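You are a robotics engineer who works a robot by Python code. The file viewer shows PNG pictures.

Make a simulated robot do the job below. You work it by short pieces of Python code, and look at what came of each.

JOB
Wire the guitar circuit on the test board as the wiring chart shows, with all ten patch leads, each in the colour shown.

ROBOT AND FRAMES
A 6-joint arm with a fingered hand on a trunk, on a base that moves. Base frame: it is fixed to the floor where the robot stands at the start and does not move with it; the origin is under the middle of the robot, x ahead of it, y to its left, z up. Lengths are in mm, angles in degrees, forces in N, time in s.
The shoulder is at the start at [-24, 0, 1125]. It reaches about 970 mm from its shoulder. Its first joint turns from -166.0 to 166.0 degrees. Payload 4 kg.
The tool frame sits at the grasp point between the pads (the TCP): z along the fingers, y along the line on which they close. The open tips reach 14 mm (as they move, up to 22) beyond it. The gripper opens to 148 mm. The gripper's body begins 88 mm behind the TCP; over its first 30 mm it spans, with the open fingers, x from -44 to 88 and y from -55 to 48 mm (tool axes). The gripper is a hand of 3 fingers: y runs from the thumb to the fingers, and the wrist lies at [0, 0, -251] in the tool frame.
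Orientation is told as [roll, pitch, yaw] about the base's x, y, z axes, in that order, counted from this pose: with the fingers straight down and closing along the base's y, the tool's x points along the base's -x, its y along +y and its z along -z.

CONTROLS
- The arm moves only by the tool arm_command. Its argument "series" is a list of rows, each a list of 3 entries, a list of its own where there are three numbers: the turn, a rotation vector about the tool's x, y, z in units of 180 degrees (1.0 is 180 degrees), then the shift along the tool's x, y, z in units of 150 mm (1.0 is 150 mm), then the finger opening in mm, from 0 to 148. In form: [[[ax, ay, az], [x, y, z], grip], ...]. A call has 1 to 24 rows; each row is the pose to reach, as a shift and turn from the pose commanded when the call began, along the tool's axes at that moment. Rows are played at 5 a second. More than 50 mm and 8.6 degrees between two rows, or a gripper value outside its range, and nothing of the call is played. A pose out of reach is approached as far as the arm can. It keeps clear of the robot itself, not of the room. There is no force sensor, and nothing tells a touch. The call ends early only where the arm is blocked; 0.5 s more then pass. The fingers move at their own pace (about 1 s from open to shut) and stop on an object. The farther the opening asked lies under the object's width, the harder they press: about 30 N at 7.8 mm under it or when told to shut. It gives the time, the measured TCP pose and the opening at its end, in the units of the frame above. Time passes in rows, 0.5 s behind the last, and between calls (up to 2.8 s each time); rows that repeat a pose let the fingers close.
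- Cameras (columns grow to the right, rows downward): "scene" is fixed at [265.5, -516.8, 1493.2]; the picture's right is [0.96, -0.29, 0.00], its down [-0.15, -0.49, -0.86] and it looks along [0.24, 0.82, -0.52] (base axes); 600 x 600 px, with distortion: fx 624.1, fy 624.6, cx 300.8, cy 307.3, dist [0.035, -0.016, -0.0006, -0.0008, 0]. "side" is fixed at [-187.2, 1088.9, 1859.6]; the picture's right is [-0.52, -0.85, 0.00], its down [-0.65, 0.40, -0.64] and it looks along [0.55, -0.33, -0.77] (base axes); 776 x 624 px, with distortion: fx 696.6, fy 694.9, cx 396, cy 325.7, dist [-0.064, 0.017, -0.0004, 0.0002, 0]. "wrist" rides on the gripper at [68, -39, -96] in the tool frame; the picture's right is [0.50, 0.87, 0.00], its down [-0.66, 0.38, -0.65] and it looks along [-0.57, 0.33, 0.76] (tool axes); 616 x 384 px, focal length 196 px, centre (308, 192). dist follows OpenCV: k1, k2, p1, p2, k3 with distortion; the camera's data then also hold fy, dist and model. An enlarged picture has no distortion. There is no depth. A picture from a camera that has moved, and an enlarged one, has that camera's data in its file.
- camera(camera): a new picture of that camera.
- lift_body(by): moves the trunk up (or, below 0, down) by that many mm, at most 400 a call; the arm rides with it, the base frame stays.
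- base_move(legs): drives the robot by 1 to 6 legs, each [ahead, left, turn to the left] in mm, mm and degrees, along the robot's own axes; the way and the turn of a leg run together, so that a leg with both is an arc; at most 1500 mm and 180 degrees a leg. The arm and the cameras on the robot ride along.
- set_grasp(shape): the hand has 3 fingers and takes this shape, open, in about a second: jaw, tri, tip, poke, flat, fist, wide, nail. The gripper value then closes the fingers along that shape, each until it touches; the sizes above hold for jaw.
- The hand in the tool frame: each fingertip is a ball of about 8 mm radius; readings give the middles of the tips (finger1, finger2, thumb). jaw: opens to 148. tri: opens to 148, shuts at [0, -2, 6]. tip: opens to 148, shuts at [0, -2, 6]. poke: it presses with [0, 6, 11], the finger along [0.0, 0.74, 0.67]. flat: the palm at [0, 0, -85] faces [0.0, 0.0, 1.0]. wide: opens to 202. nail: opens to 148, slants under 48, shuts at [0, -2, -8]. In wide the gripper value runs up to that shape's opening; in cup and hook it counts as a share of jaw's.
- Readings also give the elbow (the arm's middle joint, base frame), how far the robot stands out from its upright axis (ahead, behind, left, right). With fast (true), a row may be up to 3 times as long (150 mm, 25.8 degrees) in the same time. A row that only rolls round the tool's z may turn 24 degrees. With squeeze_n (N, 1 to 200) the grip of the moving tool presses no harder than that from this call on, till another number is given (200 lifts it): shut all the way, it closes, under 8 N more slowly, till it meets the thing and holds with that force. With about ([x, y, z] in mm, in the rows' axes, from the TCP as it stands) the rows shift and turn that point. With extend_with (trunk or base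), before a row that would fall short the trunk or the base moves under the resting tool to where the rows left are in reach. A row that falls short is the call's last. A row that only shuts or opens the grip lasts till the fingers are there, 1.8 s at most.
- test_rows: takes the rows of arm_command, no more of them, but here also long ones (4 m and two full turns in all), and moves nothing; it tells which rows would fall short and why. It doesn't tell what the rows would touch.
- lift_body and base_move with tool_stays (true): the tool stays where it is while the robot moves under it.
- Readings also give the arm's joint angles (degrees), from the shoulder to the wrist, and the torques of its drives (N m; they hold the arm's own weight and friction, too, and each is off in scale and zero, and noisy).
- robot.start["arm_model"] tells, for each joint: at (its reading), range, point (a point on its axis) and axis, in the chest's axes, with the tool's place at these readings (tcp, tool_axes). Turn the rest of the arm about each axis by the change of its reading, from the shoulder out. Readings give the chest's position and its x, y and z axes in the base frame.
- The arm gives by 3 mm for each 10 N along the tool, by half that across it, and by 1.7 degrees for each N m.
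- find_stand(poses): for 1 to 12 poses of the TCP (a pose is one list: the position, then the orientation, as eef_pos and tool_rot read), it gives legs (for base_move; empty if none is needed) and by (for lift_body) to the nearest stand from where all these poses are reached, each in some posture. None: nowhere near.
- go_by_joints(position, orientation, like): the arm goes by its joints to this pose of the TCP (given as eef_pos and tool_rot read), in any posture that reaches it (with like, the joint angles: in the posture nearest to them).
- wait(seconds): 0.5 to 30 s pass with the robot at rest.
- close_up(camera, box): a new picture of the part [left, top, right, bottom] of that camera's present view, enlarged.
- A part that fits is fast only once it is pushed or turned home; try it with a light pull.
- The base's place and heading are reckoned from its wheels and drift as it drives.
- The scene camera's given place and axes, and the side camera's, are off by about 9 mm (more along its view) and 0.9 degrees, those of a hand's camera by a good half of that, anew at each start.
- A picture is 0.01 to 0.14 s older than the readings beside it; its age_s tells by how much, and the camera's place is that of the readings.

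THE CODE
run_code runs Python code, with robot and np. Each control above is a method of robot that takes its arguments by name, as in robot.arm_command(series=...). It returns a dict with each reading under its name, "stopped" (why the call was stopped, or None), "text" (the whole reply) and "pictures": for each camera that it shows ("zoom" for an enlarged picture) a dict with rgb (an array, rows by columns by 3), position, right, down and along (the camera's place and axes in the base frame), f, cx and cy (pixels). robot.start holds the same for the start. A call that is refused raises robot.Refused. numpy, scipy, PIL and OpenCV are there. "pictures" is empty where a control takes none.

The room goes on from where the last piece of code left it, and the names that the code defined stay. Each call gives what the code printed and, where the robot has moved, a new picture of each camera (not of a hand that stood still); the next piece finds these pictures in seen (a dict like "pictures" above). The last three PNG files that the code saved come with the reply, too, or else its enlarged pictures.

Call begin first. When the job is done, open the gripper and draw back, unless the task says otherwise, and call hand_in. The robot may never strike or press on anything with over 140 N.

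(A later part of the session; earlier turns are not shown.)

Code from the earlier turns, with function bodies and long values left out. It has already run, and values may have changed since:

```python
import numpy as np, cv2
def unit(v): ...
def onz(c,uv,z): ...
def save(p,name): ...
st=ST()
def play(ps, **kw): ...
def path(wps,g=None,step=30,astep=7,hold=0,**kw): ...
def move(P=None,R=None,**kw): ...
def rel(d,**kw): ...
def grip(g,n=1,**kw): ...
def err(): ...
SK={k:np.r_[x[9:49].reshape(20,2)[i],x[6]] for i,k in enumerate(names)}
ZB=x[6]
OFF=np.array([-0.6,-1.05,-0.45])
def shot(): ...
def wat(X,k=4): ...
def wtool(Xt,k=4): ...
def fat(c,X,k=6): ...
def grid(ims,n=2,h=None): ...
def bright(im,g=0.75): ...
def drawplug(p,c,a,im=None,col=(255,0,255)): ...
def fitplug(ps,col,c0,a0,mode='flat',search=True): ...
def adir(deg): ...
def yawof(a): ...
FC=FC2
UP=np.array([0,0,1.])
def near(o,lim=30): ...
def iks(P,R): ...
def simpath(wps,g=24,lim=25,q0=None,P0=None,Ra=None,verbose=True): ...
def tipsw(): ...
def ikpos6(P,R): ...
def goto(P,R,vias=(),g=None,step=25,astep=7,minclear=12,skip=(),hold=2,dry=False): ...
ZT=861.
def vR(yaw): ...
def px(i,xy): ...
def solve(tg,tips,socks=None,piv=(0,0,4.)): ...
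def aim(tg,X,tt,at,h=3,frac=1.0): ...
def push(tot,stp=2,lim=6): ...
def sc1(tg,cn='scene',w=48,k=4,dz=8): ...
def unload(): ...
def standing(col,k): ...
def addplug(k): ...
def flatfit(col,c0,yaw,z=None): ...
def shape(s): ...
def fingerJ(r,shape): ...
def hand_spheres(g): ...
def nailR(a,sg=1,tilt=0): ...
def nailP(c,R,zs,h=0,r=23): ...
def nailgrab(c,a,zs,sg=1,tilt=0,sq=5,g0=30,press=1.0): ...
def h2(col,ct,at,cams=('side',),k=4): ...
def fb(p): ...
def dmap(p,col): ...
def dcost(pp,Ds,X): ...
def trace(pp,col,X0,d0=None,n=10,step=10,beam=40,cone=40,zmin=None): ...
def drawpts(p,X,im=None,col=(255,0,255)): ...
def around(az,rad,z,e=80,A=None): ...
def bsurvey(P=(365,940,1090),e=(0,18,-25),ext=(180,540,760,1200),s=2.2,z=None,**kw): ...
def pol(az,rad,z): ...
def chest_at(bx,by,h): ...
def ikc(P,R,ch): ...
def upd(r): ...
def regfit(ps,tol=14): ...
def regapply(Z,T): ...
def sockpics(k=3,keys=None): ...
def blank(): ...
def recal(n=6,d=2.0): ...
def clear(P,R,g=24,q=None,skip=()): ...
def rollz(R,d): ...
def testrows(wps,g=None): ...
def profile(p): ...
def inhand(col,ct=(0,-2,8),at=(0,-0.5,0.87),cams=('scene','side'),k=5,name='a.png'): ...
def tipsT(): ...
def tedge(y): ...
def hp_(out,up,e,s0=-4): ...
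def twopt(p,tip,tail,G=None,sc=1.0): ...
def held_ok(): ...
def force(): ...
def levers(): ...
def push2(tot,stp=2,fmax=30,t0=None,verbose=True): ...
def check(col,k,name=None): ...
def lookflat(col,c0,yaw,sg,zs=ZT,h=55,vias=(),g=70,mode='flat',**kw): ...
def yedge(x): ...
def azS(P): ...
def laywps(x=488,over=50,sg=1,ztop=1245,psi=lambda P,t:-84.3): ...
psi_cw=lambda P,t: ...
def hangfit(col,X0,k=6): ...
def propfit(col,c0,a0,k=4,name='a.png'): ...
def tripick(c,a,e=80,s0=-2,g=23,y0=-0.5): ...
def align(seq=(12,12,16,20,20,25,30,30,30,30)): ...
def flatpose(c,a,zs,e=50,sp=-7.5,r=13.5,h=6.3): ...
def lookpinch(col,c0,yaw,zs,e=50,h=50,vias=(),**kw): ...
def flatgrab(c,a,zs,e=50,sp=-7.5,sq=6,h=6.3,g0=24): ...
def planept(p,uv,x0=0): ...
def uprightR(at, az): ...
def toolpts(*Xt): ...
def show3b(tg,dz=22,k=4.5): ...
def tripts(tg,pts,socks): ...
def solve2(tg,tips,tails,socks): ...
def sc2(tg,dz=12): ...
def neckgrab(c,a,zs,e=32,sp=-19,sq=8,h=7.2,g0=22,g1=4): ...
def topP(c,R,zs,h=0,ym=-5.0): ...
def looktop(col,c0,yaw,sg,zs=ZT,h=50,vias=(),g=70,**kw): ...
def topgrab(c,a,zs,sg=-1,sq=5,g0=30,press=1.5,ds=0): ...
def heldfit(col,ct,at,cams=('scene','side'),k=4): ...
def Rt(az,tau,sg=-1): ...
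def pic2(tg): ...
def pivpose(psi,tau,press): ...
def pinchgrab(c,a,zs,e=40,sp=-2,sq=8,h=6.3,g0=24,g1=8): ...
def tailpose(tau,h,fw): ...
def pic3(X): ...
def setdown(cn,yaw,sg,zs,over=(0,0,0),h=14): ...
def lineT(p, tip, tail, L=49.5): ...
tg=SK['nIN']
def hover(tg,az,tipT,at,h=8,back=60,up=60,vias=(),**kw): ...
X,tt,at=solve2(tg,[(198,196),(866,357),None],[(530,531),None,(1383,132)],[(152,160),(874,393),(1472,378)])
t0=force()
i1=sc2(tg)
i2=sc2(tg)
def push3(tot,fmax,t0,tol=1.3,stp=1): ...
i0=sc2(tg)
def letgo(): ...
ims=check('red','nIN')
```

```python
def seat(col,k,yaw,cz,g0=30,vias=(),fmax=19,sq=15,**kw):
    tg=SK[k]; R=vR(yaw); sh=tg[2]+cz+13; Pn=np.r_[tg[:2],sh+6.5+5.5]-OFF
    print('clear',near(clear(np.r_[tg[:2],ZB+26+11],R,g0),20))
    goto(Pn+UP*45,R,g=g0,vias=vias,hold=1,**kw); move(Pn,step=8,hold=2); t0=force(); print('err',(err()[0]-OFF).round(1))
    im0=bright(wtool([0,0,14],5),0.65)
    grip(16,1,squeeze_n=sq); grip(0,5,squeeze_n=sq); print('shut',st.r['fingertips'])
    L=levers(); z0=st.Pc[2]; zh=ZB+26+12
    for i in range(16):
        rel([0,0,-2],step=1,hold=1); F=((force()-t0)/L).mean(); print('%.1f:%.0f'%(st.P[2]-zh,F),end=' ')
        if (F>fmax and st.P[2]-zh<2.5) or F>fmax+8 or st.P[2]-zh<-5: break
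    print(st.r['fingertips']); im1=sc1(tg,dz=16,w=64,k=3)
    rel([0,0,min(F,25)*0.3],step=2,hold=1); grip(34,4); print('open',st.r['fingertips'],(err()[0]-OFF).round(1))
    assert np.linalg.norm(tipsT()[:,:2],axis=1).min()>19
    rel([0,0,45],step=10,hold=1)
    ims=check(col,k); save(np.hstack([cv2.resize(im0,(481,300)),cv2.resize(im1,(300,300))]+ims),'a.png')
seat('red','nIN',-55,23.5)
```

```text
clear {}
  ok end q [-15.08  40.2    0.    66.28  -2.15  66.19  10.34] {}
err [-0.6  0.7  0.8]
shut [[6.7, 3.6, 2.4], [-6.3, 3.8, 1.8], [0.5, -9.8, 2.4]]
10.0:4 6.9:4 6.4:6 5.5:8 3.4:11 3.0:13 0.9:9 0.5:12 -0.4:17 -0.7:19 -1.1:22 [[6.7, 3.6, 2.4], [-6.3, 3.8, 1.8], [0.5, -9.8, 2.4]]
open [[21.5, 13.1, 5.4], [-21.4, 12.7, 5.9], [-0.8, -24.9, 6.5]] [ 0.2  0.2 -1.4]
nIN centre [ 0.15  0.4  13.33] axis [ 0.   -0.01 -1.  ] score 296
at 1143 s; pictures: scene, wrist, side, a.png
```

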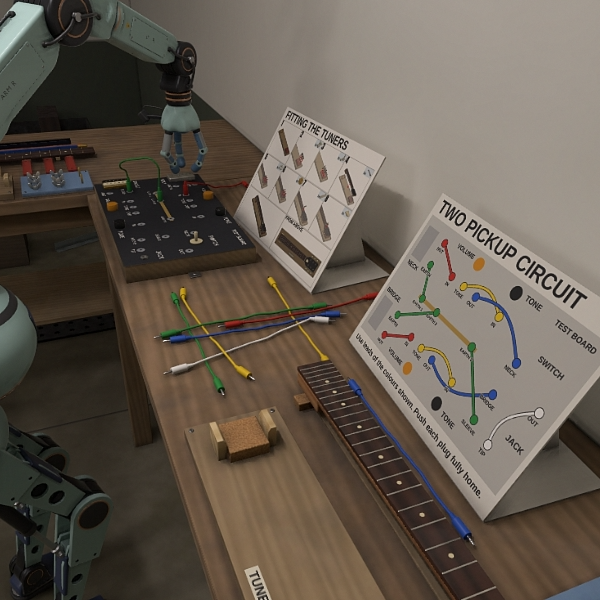

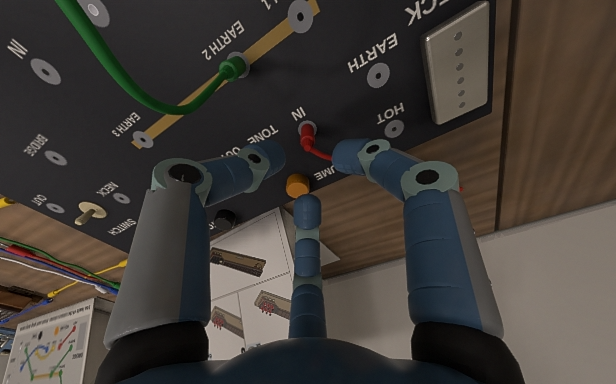

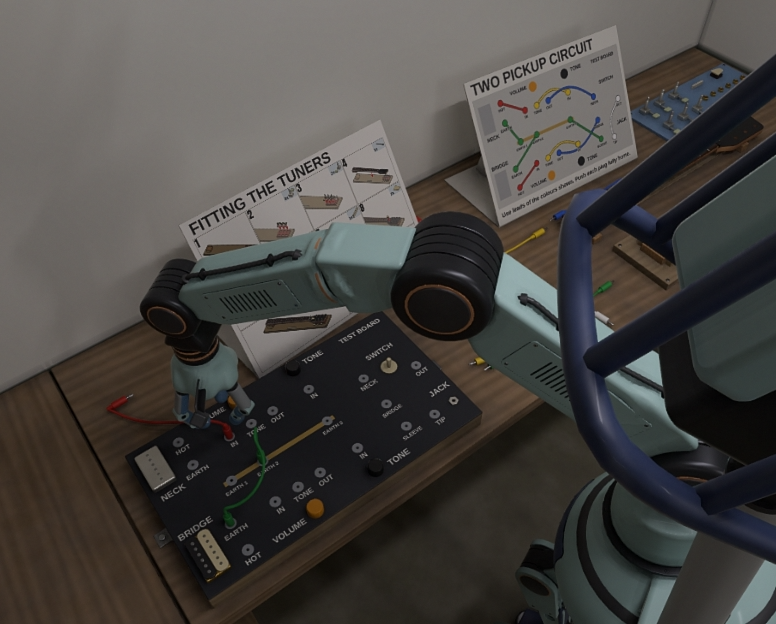

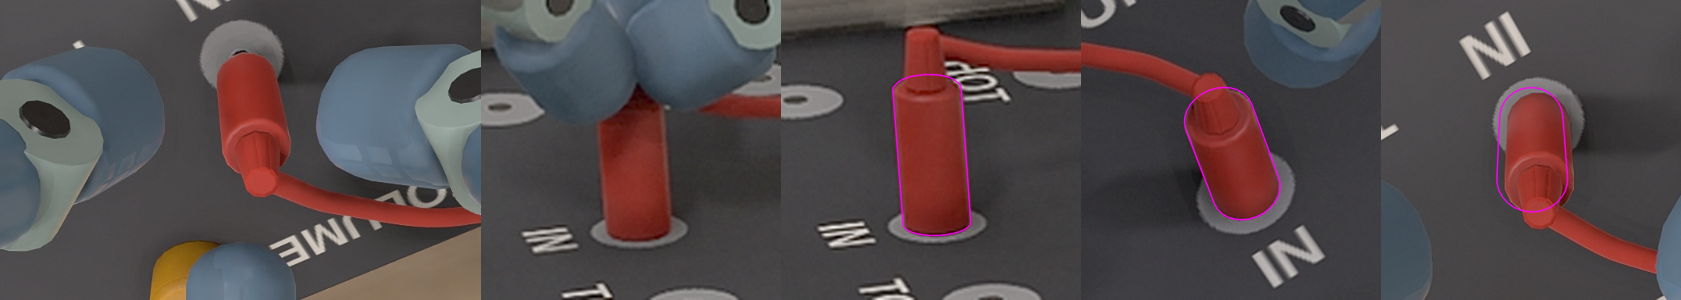

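```python
addplug('nIN')
rel([10,0,40],step=20,g=100,hold=3)
c0=onz(fb(dict(FC['side'])),(120,409),ZT+6); print(c0)
pp=[wat([530,1100,890],2),fb(fat('side',[530,1100,890],5)),fb(fat('scene',[530,1100,890],6))]
c,a,s=fitplug([wat(c0,4),fb(fat('side',c0,6))],'red',c0,adir(-60),'flat'); print(c,yawof(a),s)
Xc,cs=trace(pp,'red',SK['nIN']+[0,0,34],adir(35),n=22,zmin=863); print(Xc.round(),cs)
save(grid([drawpts(p,Xc) for p in pp],3,450),'a.png')
```

```text
[ 606.64 1164.07  867.  ]
[ 620.86 1161.55  867.  ] -80.70435483176702 293.46049237446994
[[ 436. 1027.  935.]
 [ 445. 1031.  931.]
 [ 453. 1035.  928.]
 [ 461. 1041.  925.]
 [ 468. 1047.  922.]
 [ 475. 1053.  919.]
 [ 482. 1060.  915.]
 [ 488. 1067.  912.]
 [ 493. 1075.  908.]
 [ 499. 1082.  905.]
 [ 505. 1088.  900.]
 [ 512. 1093.  895.]
 [ 519. 1098.  890.]
 [ 526. 1104.  886.]
 [ 532. 1112.  883.]
 [ 538. 1120.  881.]
 [ 545. 1126.  879.]
 [ 552. 1132.  875.]
 [ 559. 1139.  872.]
 [ 566. 1145.  870.]
 [ 574. 1151.  869.]
 [ 582. 1157.  867.]
 [ 590. 1163.  866.]] 3.5776405310126473
at 1144 s; pictures: scene, wrist, side, a.png
```

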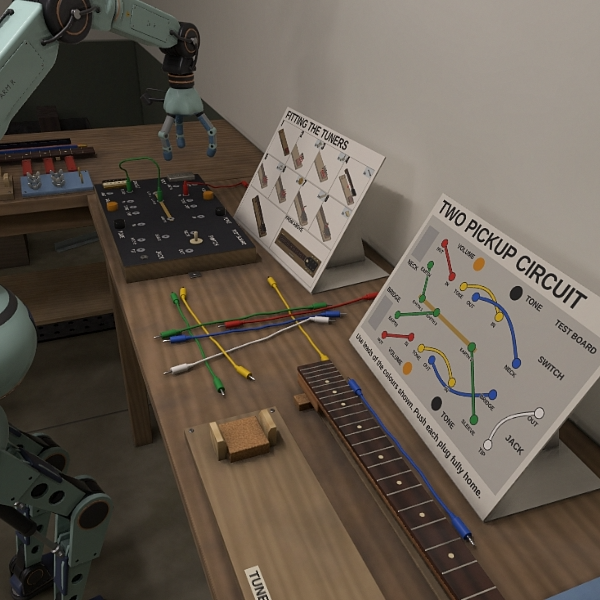

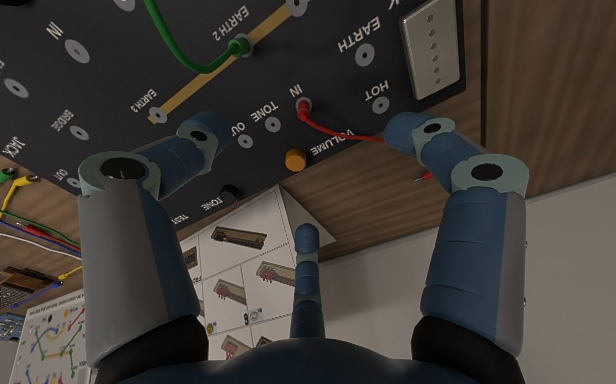

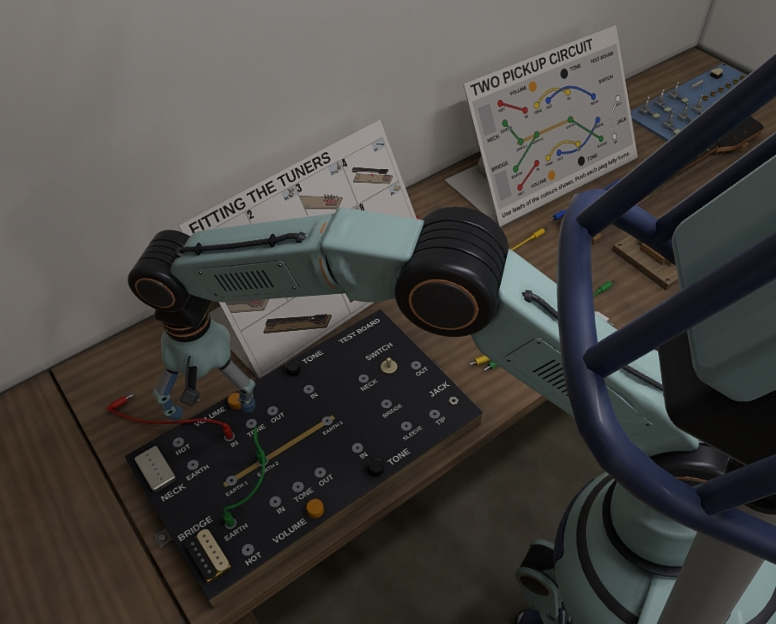

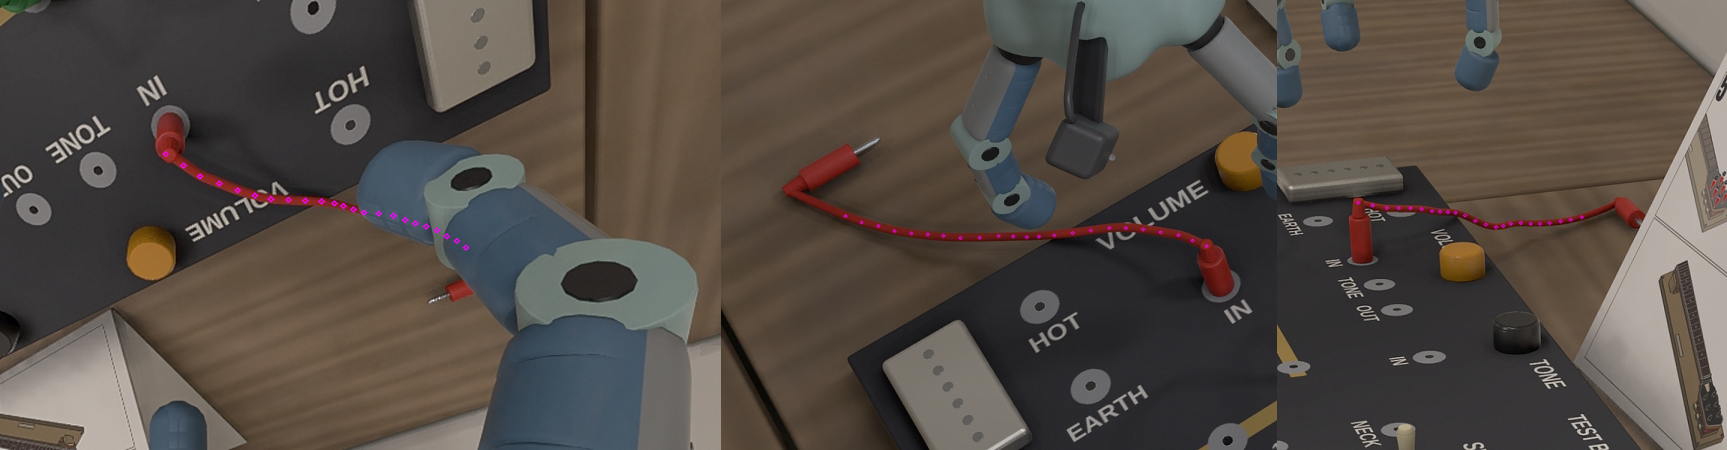

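```python
Xg=np.array([536,1117,882.]); ac=adir(46)
for t in (15,20,25,30):
    R=nailR(ac,1,t); P=Xg-R@np.array([0,-3,-2.]); q=ikpos6(P,R); print(t,None if q is None else q.round(),near(clear(P,R,26,q),25),(P+R@np.array([-18,10,6]))[2]-ZT)
```

```text
15 [-14.  64.   0.  40.  -1.  54.  88.] {'board': (5.7, 'f2'), 'pickups': (6.6, 'f2'), 'table': (8.5, 'f1')} 8.613850577842072
20 [-14.  59.   0.  51.  -1.  43.  87.] {'board': (3.8, 'f2'), 'pickups': (3.8, 'f2'), 'table': (6.5, 'f1')} 7.326096453850596
25 [-14.  55.   0.  60.  -1.  32.  87.] {'pickups': (0.9, 'f2'), 'board': (2.0, 'f2'), 'table': (4.5, 'f1')} 6.142408992374158
30 [-13.  53.   0.  67.   0.  23.  86.] {'pickups': (-1.9, 'f2'), 'board': (-0.0, 'f2'), 'table': (2.6, 'f1')} 5.0717967697245285
at 1144 s; pictures: none, as the robot has not moved
```

```python
Xg=np.array([539,1120.5,881.]); R=nailR(ac,1,13); P=Xg-R@np.array([0,-3,-1.]); q=ikpos6(P,R); print(q.round(),near(clear(P,R,26,q),25))
goto(P+[-25,-25,70],R,g=40,vias=[[450,1030,1040]]); move(P+[0,0,35]-OFF,step=10,hold=2)
pp=[wat(Xg,3),fb(fat('side',Xg,6)),fb(fat('scene',Xg,6))]; im0=drawpts(pp[0],Xc)
move(P-OFF,g=26,step=5,hold=2); print(err()[0]-OFF, tipsw()-Xg); im1=bright(wtool([0,0,4],4))
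grip(4,5,squeeze_n=3); print(st.r['fingertips']); im2=bright(wtool([0,0,4],4))
rel([-12,-12,40],step=6,hold=1); save(np.hstack([im0,im1,im2]),'a.png')
```

```text
[-14.  68.   0.  30.  -1.  61.  88.] {'table': (9.3, 'f1'), 'board': (9.3, 'f2'), 'pickups': (10.6, 'f2')}
  ok end q [-13.98  52.5    0.    50.61  -1.42  56.53  87.82] {}
[ 0.21  0.1  -0.33] [[ 23.92   4.54  -3.15]
 [ -1.23 -19.57 -10.63]
 [-11.77  13.47  -7.41]]
[[7.5, 5.3, 5.1], [-7.1, 3.2, 2.9], [0.7, -9.0, 5.3]]
at 1155 s; pictures: scene, wrist, side, a.png
```

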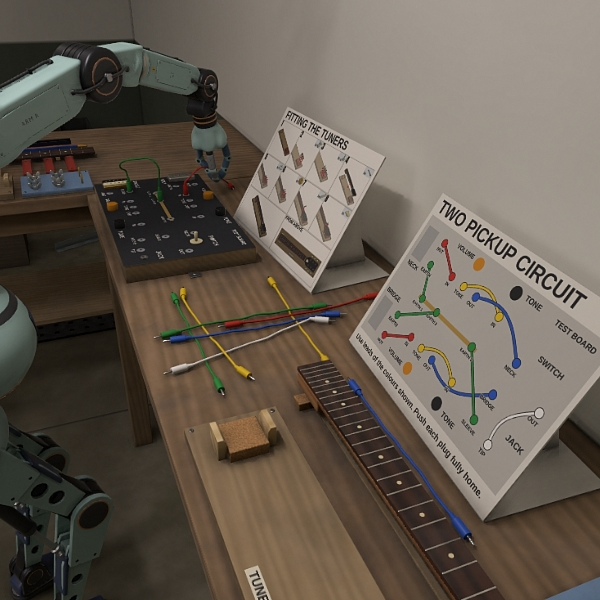

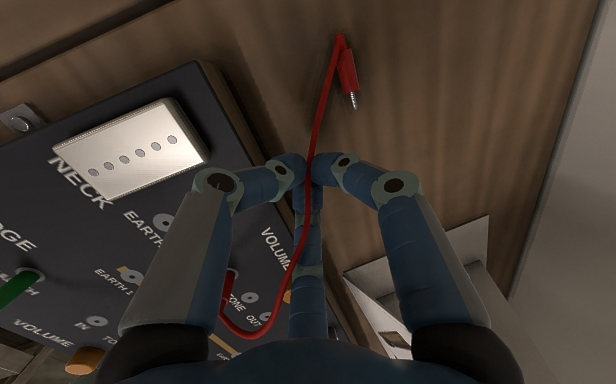

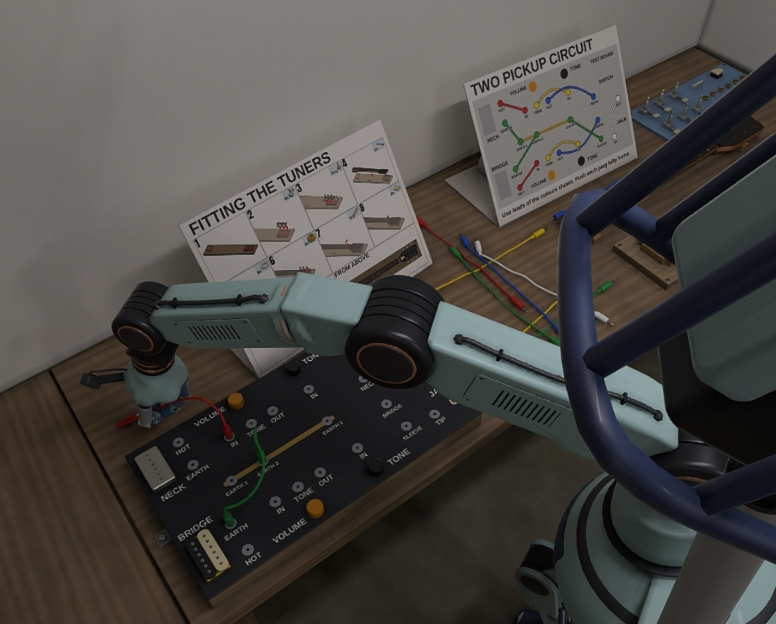

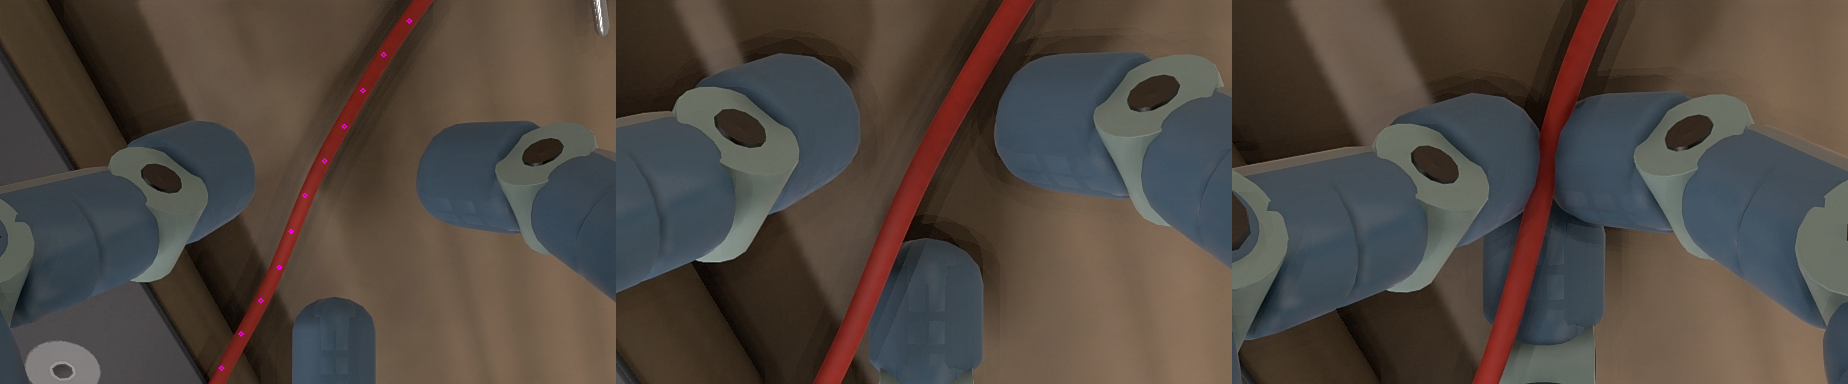

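```python
wps=[(np.array([505,1080,1005.]),nailR(ac,1,15)),(np.array([470,1035,1058.]),nailR(adir(40),1,8)),(np.array([455,965,1050.]),nailR(adir(10),1,0)),(np.array([450,920,1010.]),nailR(adir(-20),1,0))]
ok,q,w,qs=simpath(wps,4); assert ok
path(wps,step=9,astep=4,hold=2); print(st.r['fingertips'])
save(grid([bright(fat('side',[460,980,940],4)),bright(fat('scene',[460,980,940],5))],2,520),'a.png')
```

```text
ok end q [ -6.06  29.53   0.    82.87  -0.92  60.04 145.98] {}
[[6.9, 4.8, 4.9], [-7.1, 3.2, 2.9], [0.7, -9.0, 5.3]]
at 1164 s; pictures: scene, wrist, side, a.png
```

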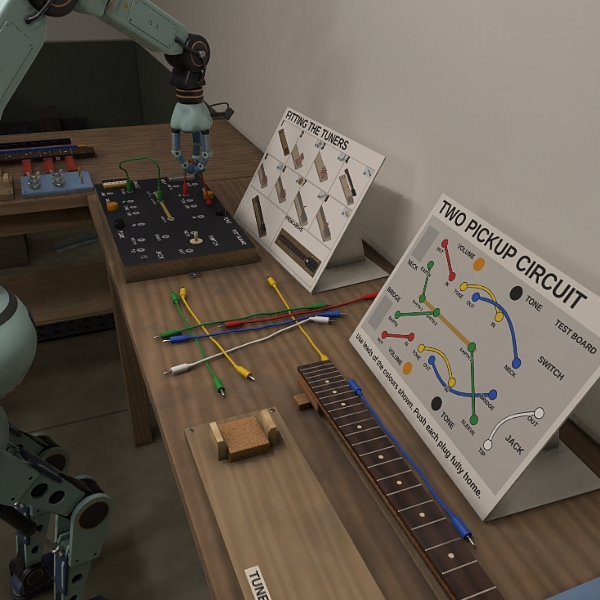

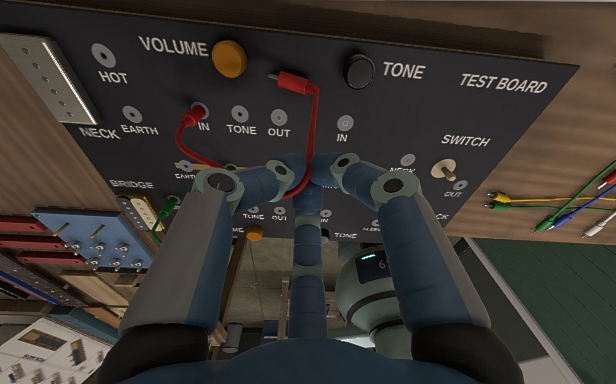

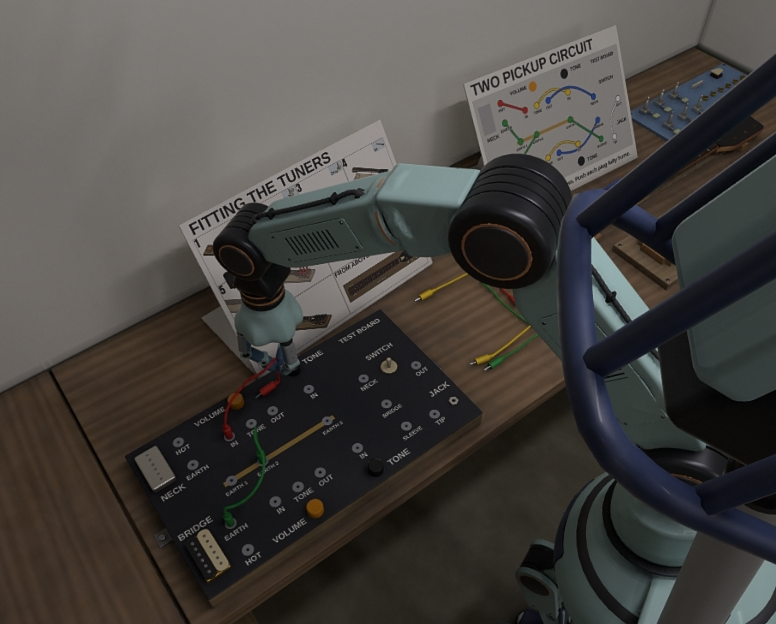

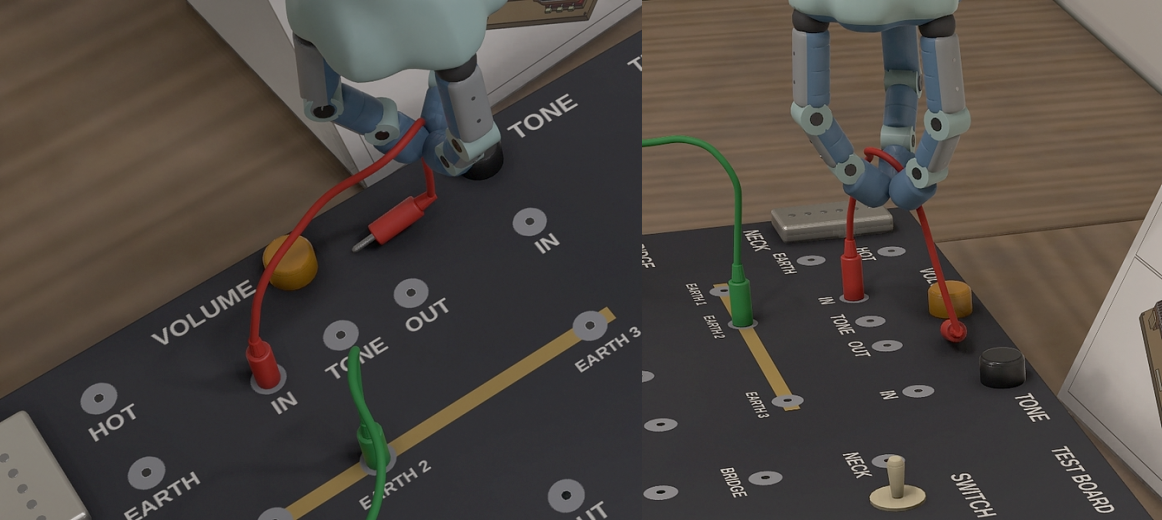

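```python
path([(np.array([425,900,990.]),None),(np.array([400,905,965.]),None)],step=8,hold=1); grip(40,3); rel([-10,0,40],step=12); rel([0,0,50],step=20,g=70,hold=2)
p=shot(); save(grid([bright(fat('side',[440,940,930],4)),bright(fat('scene',[440,940,930],5))],2,520),'a.png')
```

```text
at 1171 s; pictures: scene, wrist, side, a.png
```

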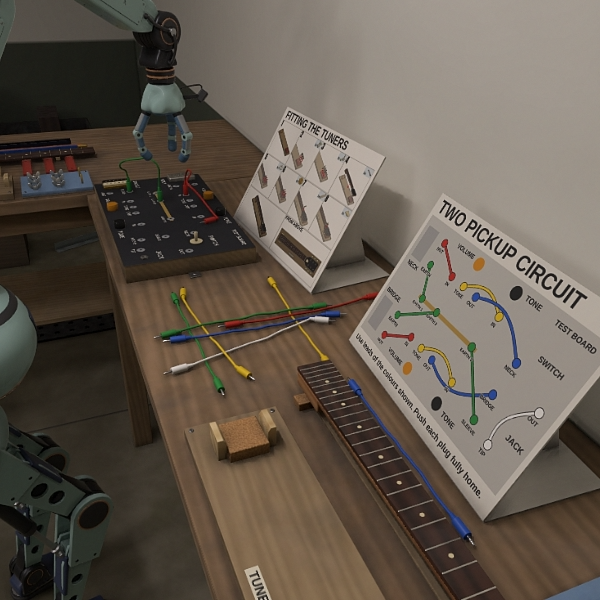

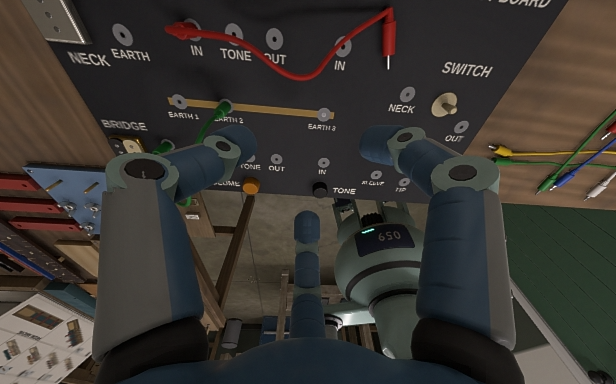

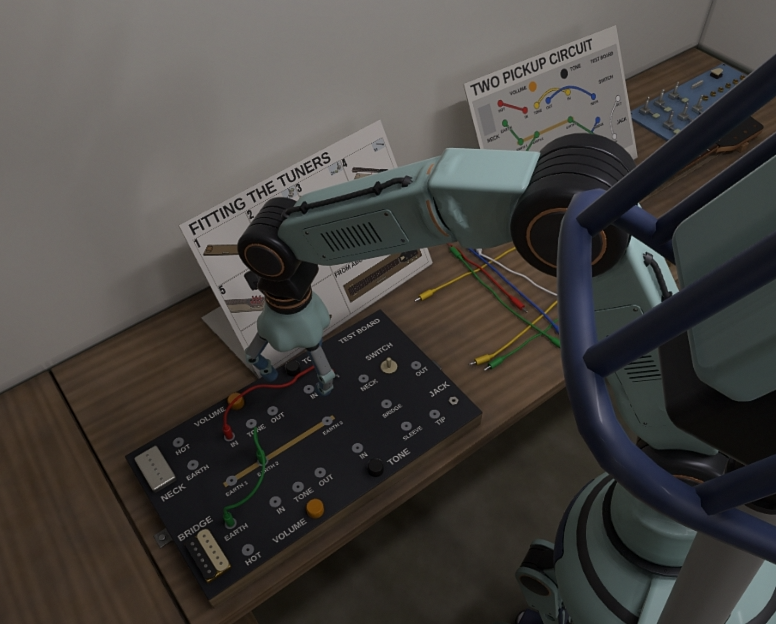

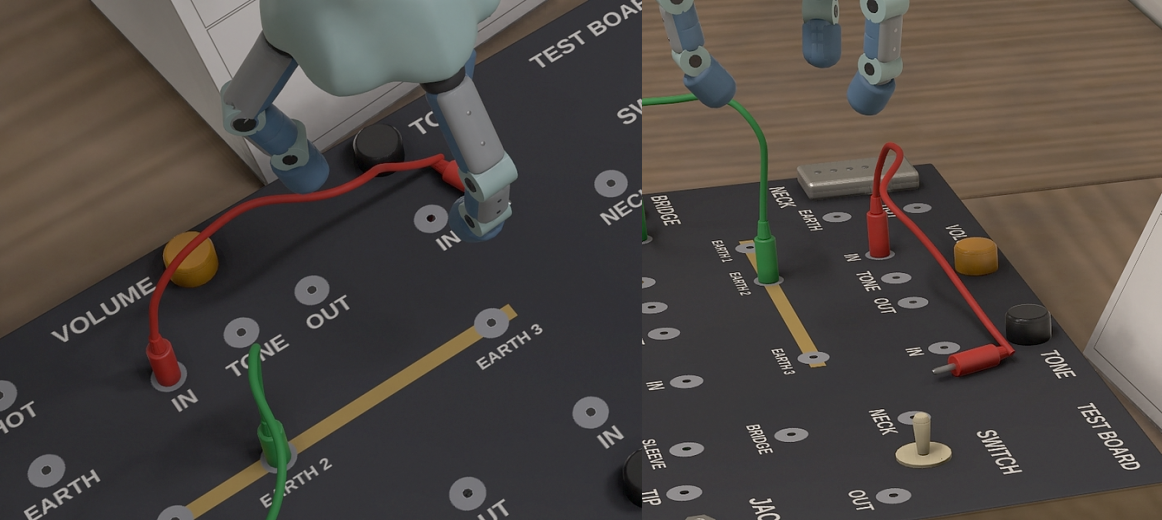

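```python
tipN=np.array([0.3,-21.8,29.0]); atN=unit([0,-0.785,0.62])
def azscan(k,azs=range(-180,180,15),depth=7):
    for az in azs:
        Rv=uprightR(atN,az); Pv=SK[k]-UP*depth-Rv@tipN; qs=iks(Pv,Rv)
        if qs: print(az,[q[[0,3,4,5,6]].round().astype(int).tolist() for q in qs],near(clear(Pv,Rv,10,qs[0]),22))
azscan('nHOT',range(-180,-30,15))
def relay(col,c0,yaw0,sg,cn,yawn,zs0=ZB,zs1=ZB,over=(0,0,0),vias=(),h=14,minscore=300):
    c,a,s=looktop(col,c0,yaw0,sg,zs=zs0,vias=vias)
    assert s>minscore and np.linalg.norm(c[:2]-np.array(c0[:2]))<25
    topgrab(c,a,zs0,sg=sg); rel([0,0,max(h,15)],step=4,hold=1); assert held_ok()
    cn=setdown(cn,yawn,sg,zs1,over=over,h=h)
    p=wat(cn,3); c,a,s=fitplug([p],col,cn,adir(yawn),'flat'); print('laid',c,yawof(a),s); save(drawplug(p,c,a),'b.png'); return c,a
c0=onz(shot(),(388,38),ZB+6); print(c0)
c,a=relay('red',c0,-160,-1,(466,782),-88,over=(0,-3,0))
```

```text
-180 [[-32, 84, -82, 47, 124], [-32, 84, 98, -47, -56]] {'board': (6.4, 'f2'), 'pickups': (14.5, 'f2')}
-165 [[-28, 95, -102, 36, 131], [-28, 95, 78, -36, -49]] {'board': (6.4, 'f2'), 'pickups': (17.1, 'tip0')}
-150 [[-23, 101, 49, -26, -34], [-23, 102, -131, 26, 146]] {'board': (6.5, 'f2'), 'pickups': (17.8, 'tip0'), 'plugs': (17.9, 'cam')}
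-135 [[-17, 104, 8, -21, -8]] {'board': (6.4, 'f2'), 'plugs': (12.3, 'f2'), 'pickups': (19.1, 'tip0')}
-120 [[-11, 102, 141, 23, -157], [-11, 102, -39, -23, 23]] {'plugs': (-7.9, 'f2'), 'board': (6.4, 'f2'), 'pickups': (21.0, 'tip0')}
-105 [[-6, 96, 105, 30, -135], [-6, 96, -75, -30, 45]] {'plugs': (-3.1, 'f2'), 'board': (6.4, 'f2')}
-90 [[-3, 86, 82, 42, -124], [-3, 86, -98, -42, 56]] {'board': (6.4, 'f2'), 'plugs': (13.6, 'cam'), 'knobs': (14.6, 'f2')}
-75 [[-1, 72, 66, 56, -119], [-1, 72, -114, -56, 61]] {'board': (6.4, 'f2'), 'knobs': (12.5, 'f2')}
-60 [[0, 52, 56, 72, -115], [0, 52, -124, -72, 65]] {'board': (7.0, 'f2')}
[465.98 837.89 907.11]
  ok end q [ 2.75 28.81  0.   92.48  0.47 51.11 96.5 ] {}
plug [467.   839.79 907.11] yaw -155.8 score 424 {'board': (9.6, 'f0')} q [ 2.8 28.9  0.  92.6  0.5 50.7 96.2] [ 1.64 -0.49 -1.41]
down [0.99 1.27 1.69] [8.29 7.57 8.5 ]
shut 14.8 [[12.2, 7.7, 4.6], [-10.0, 6.6, 4.7], [1.0, -15.3, 6.3]] [1.19 1.77 1.49] [9.18 9.05 7.54]
  ok end q [ 7.88 31.03  0.   98.51  1.53 42.94 18.59] {'board': (10.5, 'f2')}
[[11.8, 7.2, 4.6], [-10.0, 6.6, 4.7], [1.0, -15.3, 6.3]]
laid [465.39 800.12 907.11] -73.30392833702868 494.5435029776967
at 1188 s; pictures: scene, wrist, side, a.png, b.png
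```

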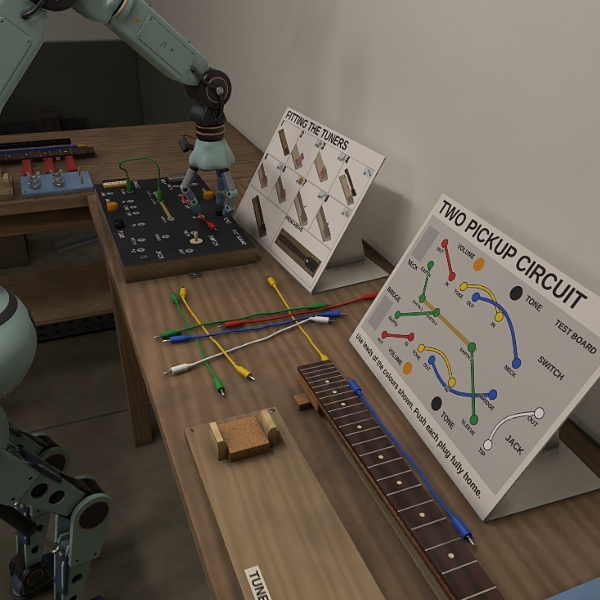

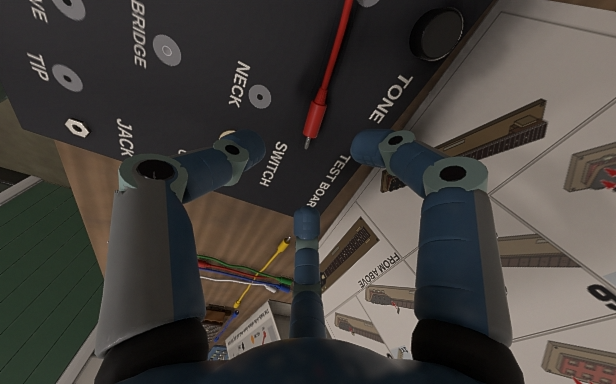

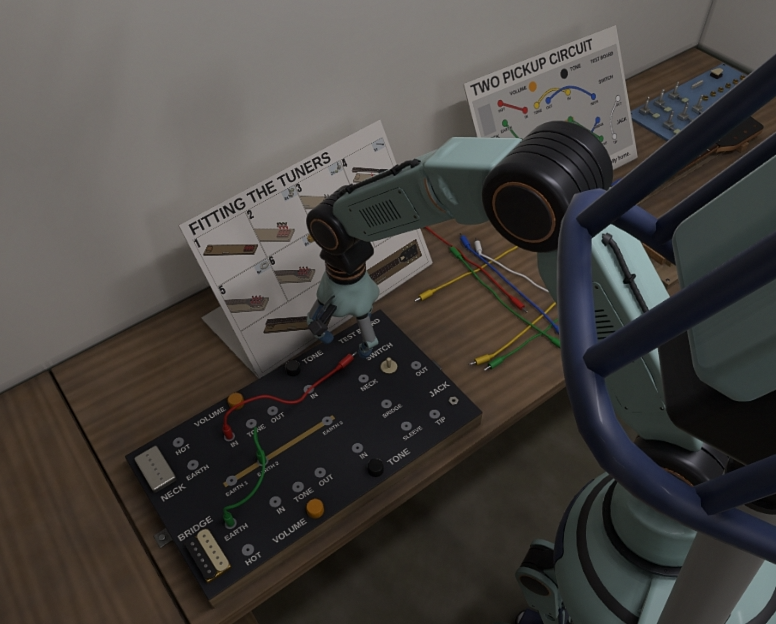

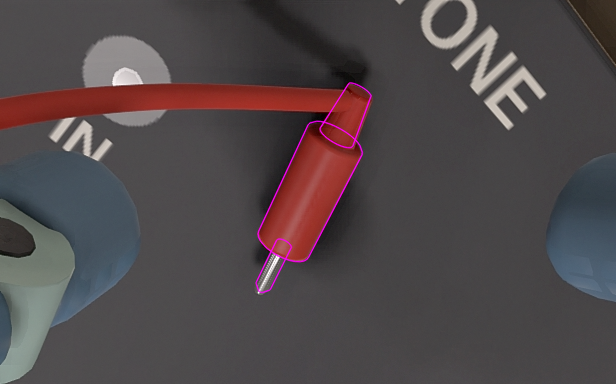

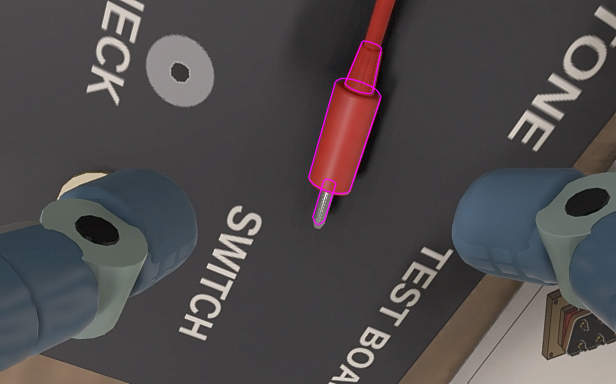

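```python
def flatpick(col,c,yaw,zs,e=52,vias=(),minscore=300,**kw):
    c0=np.array(c,float); c,a,s=lookpinch(col,c,yaw,zs,e=e,vias=vias,**kw); assert s>minscore and np.linalg.norm(c[:2]-c0[:2])<20
    recal(4); p=wat(c,4); c,a,s=fitplug([p],col,c,a,'flat',search=False); print('again',c,yawof(a))
    flatgrab(c,a,zs,e=e,sp=-8,sq=5.5,h=5.8); rel([0,0,20],step=4,hold=2); T=tipsT(); print('lifted',T.tolist())
    save(np.hstack([drawplug(p,c,a),bright(wtool([0,-2,8],5))]),'b.png')
    return abs(T[0,0]-T[1,0])>19.5
rel([0,0,30],step=20)
ok=flatpick('red',c,yawof(a),ZB)
if ok:
    tg=SK['nHOT']; rel([0,10,50],step=10); hover(tg,-78,tipN,atN,back=40,up=70,vias=[[470,900,1030]])
```

```text
ok end q [-12.27  37.5    0.    85.51 -37.48  72.37 -45.71] {}
plug [463.96 801.64 907.11] yaw -73.3 score 360 {'board': (1.6, 'f0'), 'knobs': (8.1, 'f1')} q [-12.2  37.7   0.   85.5 -37.5  72.2 -45.9]
recal [ 0.38 -0.08 -1.27] [0.18 0.57 0.66] [-0.09  0.29  0.01] [0. 0. 0.]
again [464.84 800.99 907.11] -73.55068722782606
down [0.16 0.8  1.5 ] tips z [ 7.84  8.41 25.55]
shut [[11.7, 5.4, 4.4], [-10.8, 4.3, 3.8], [-0.2, -12.3, 3.9]] [0.46 0.1  0.6 ] tips z [ 8.05  9.28 19.43]
lifted [[11.7, 5.4, 4.4], [-10.8, 4.3, 3.8], [-0.2, -12.3, 3.9]]
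hover q [  -1.   49.    0.   75.   68.   53. -118.] {'board': (8.4, 'f2'), 'knobs': (12.5, 'f2')}
  ok end q [   2.78   40.62    0.     78.52   63.93   58.12 -113.97] {}
[[11.7, 5.4, 4.4], [-11.4, 5.1, 4.2], [-0.2, -12.3, 3.9]]
[[10.6, 4.0, 3.9], [-11.1, 3.2, 4.0], [0.2, -7.4, 2.6]] [-0.98 -0.02  0.21]
at 1222 s; pictures: scene, wrist, side, b.png, a.png
```

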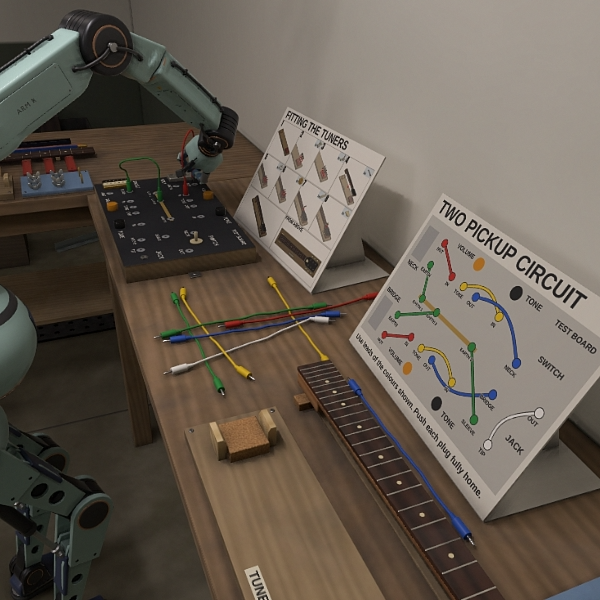

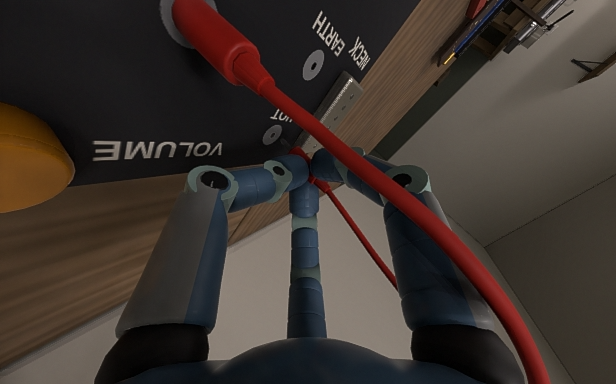

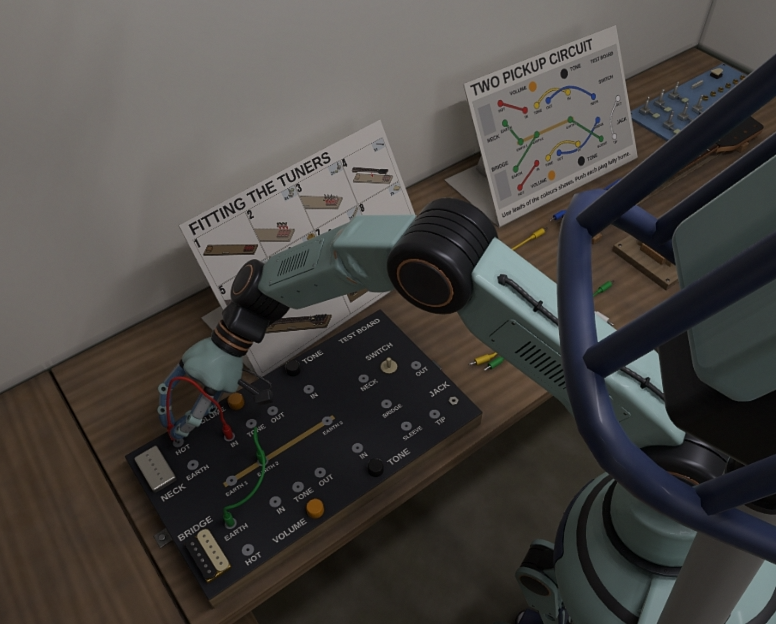

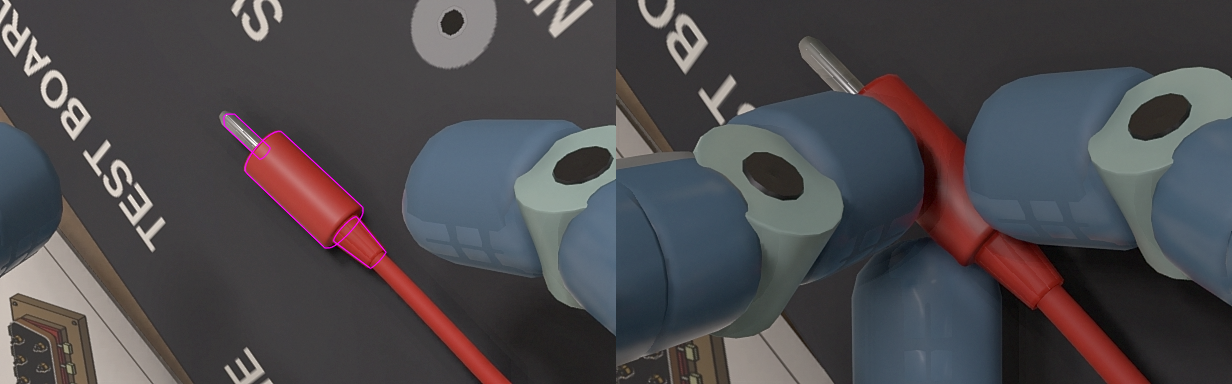

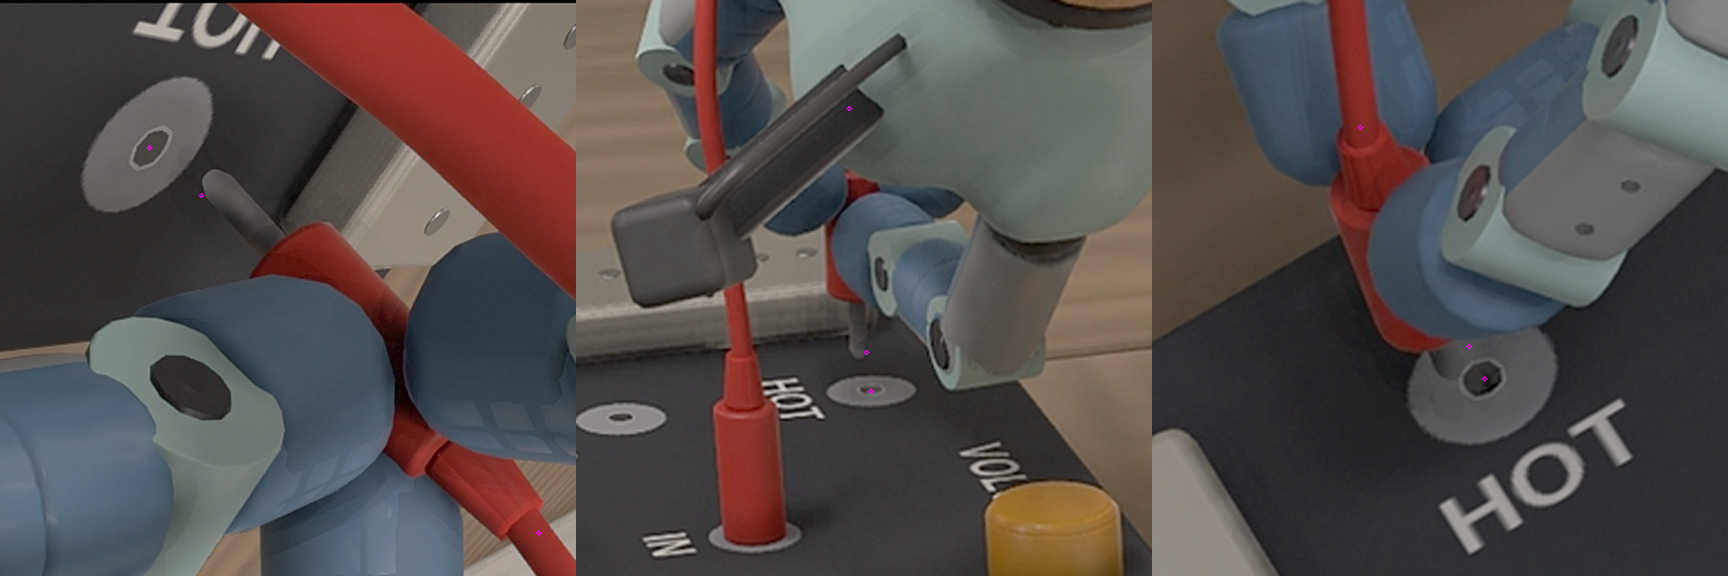

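```python
X,tt,at=solve2(tg,[(211,178),(859,355),(1453,374)],[(520,518),None,(1362,138)],[(151,148),(871,390),(1483,378)])
aim(tg,X,tt,at,1.5); t0=force(); i0=sc2(tg); print(st.r['fingertips'])
push3(4,3.5,t0,2.0); i1=sc2(tg); print(st.r['fingertips'])
push3(4,4.2,t0,1.5); i2=sc2(tg); print(st.r['fingertips']); save(np.vstack([np.hstack([i0,i1]),np.hstack([i2,i2*0])]),'a.png')
```

```text
tip-tg [-1.6   2.77  6.22] [0.15 0.17 0.21] tail-tg [-0.24  0.2  55.06] [0.13 0.13] len 48.9 axis [-0.03  0.05 -1.  ] tool [  0.9  -21.39  32.52] [ 0.02 -0.75  0.66]
[[10.6, 4.0, 3.9], [-11.1, 3.2, 4.0], [0.2, -7.4, 2.6]]
-1 z 940.3 F -0.0 dtips 0.0 | -2 z 938.3 F -0.0 dtips 0.0 | -3 z 938.4 F -0.2 dtips 0.0 | -4 z 937.0 F 1.2 dtips 0.0 | 
[[10.6, 4.0, 3.9], [-11.1, 3.2, 4.0], [0.2, -7.4, 2.6]]
-1 z 936.5 F 0.3 dtips 0.0 | -2 z 936.2 F 2.1 dtips 0.0 | -3 z 934.8 F 3.4 dtips 1.0 | -4 z 933.9 F 4.1 dtips 1.5 | 
[[11.0, 5.1, 5.4], [-11.2, 4.2, 4.0], [0.2, -7.4, 2.6]]
at 1228 s; pictures: scene, wrist, side, a.png
```

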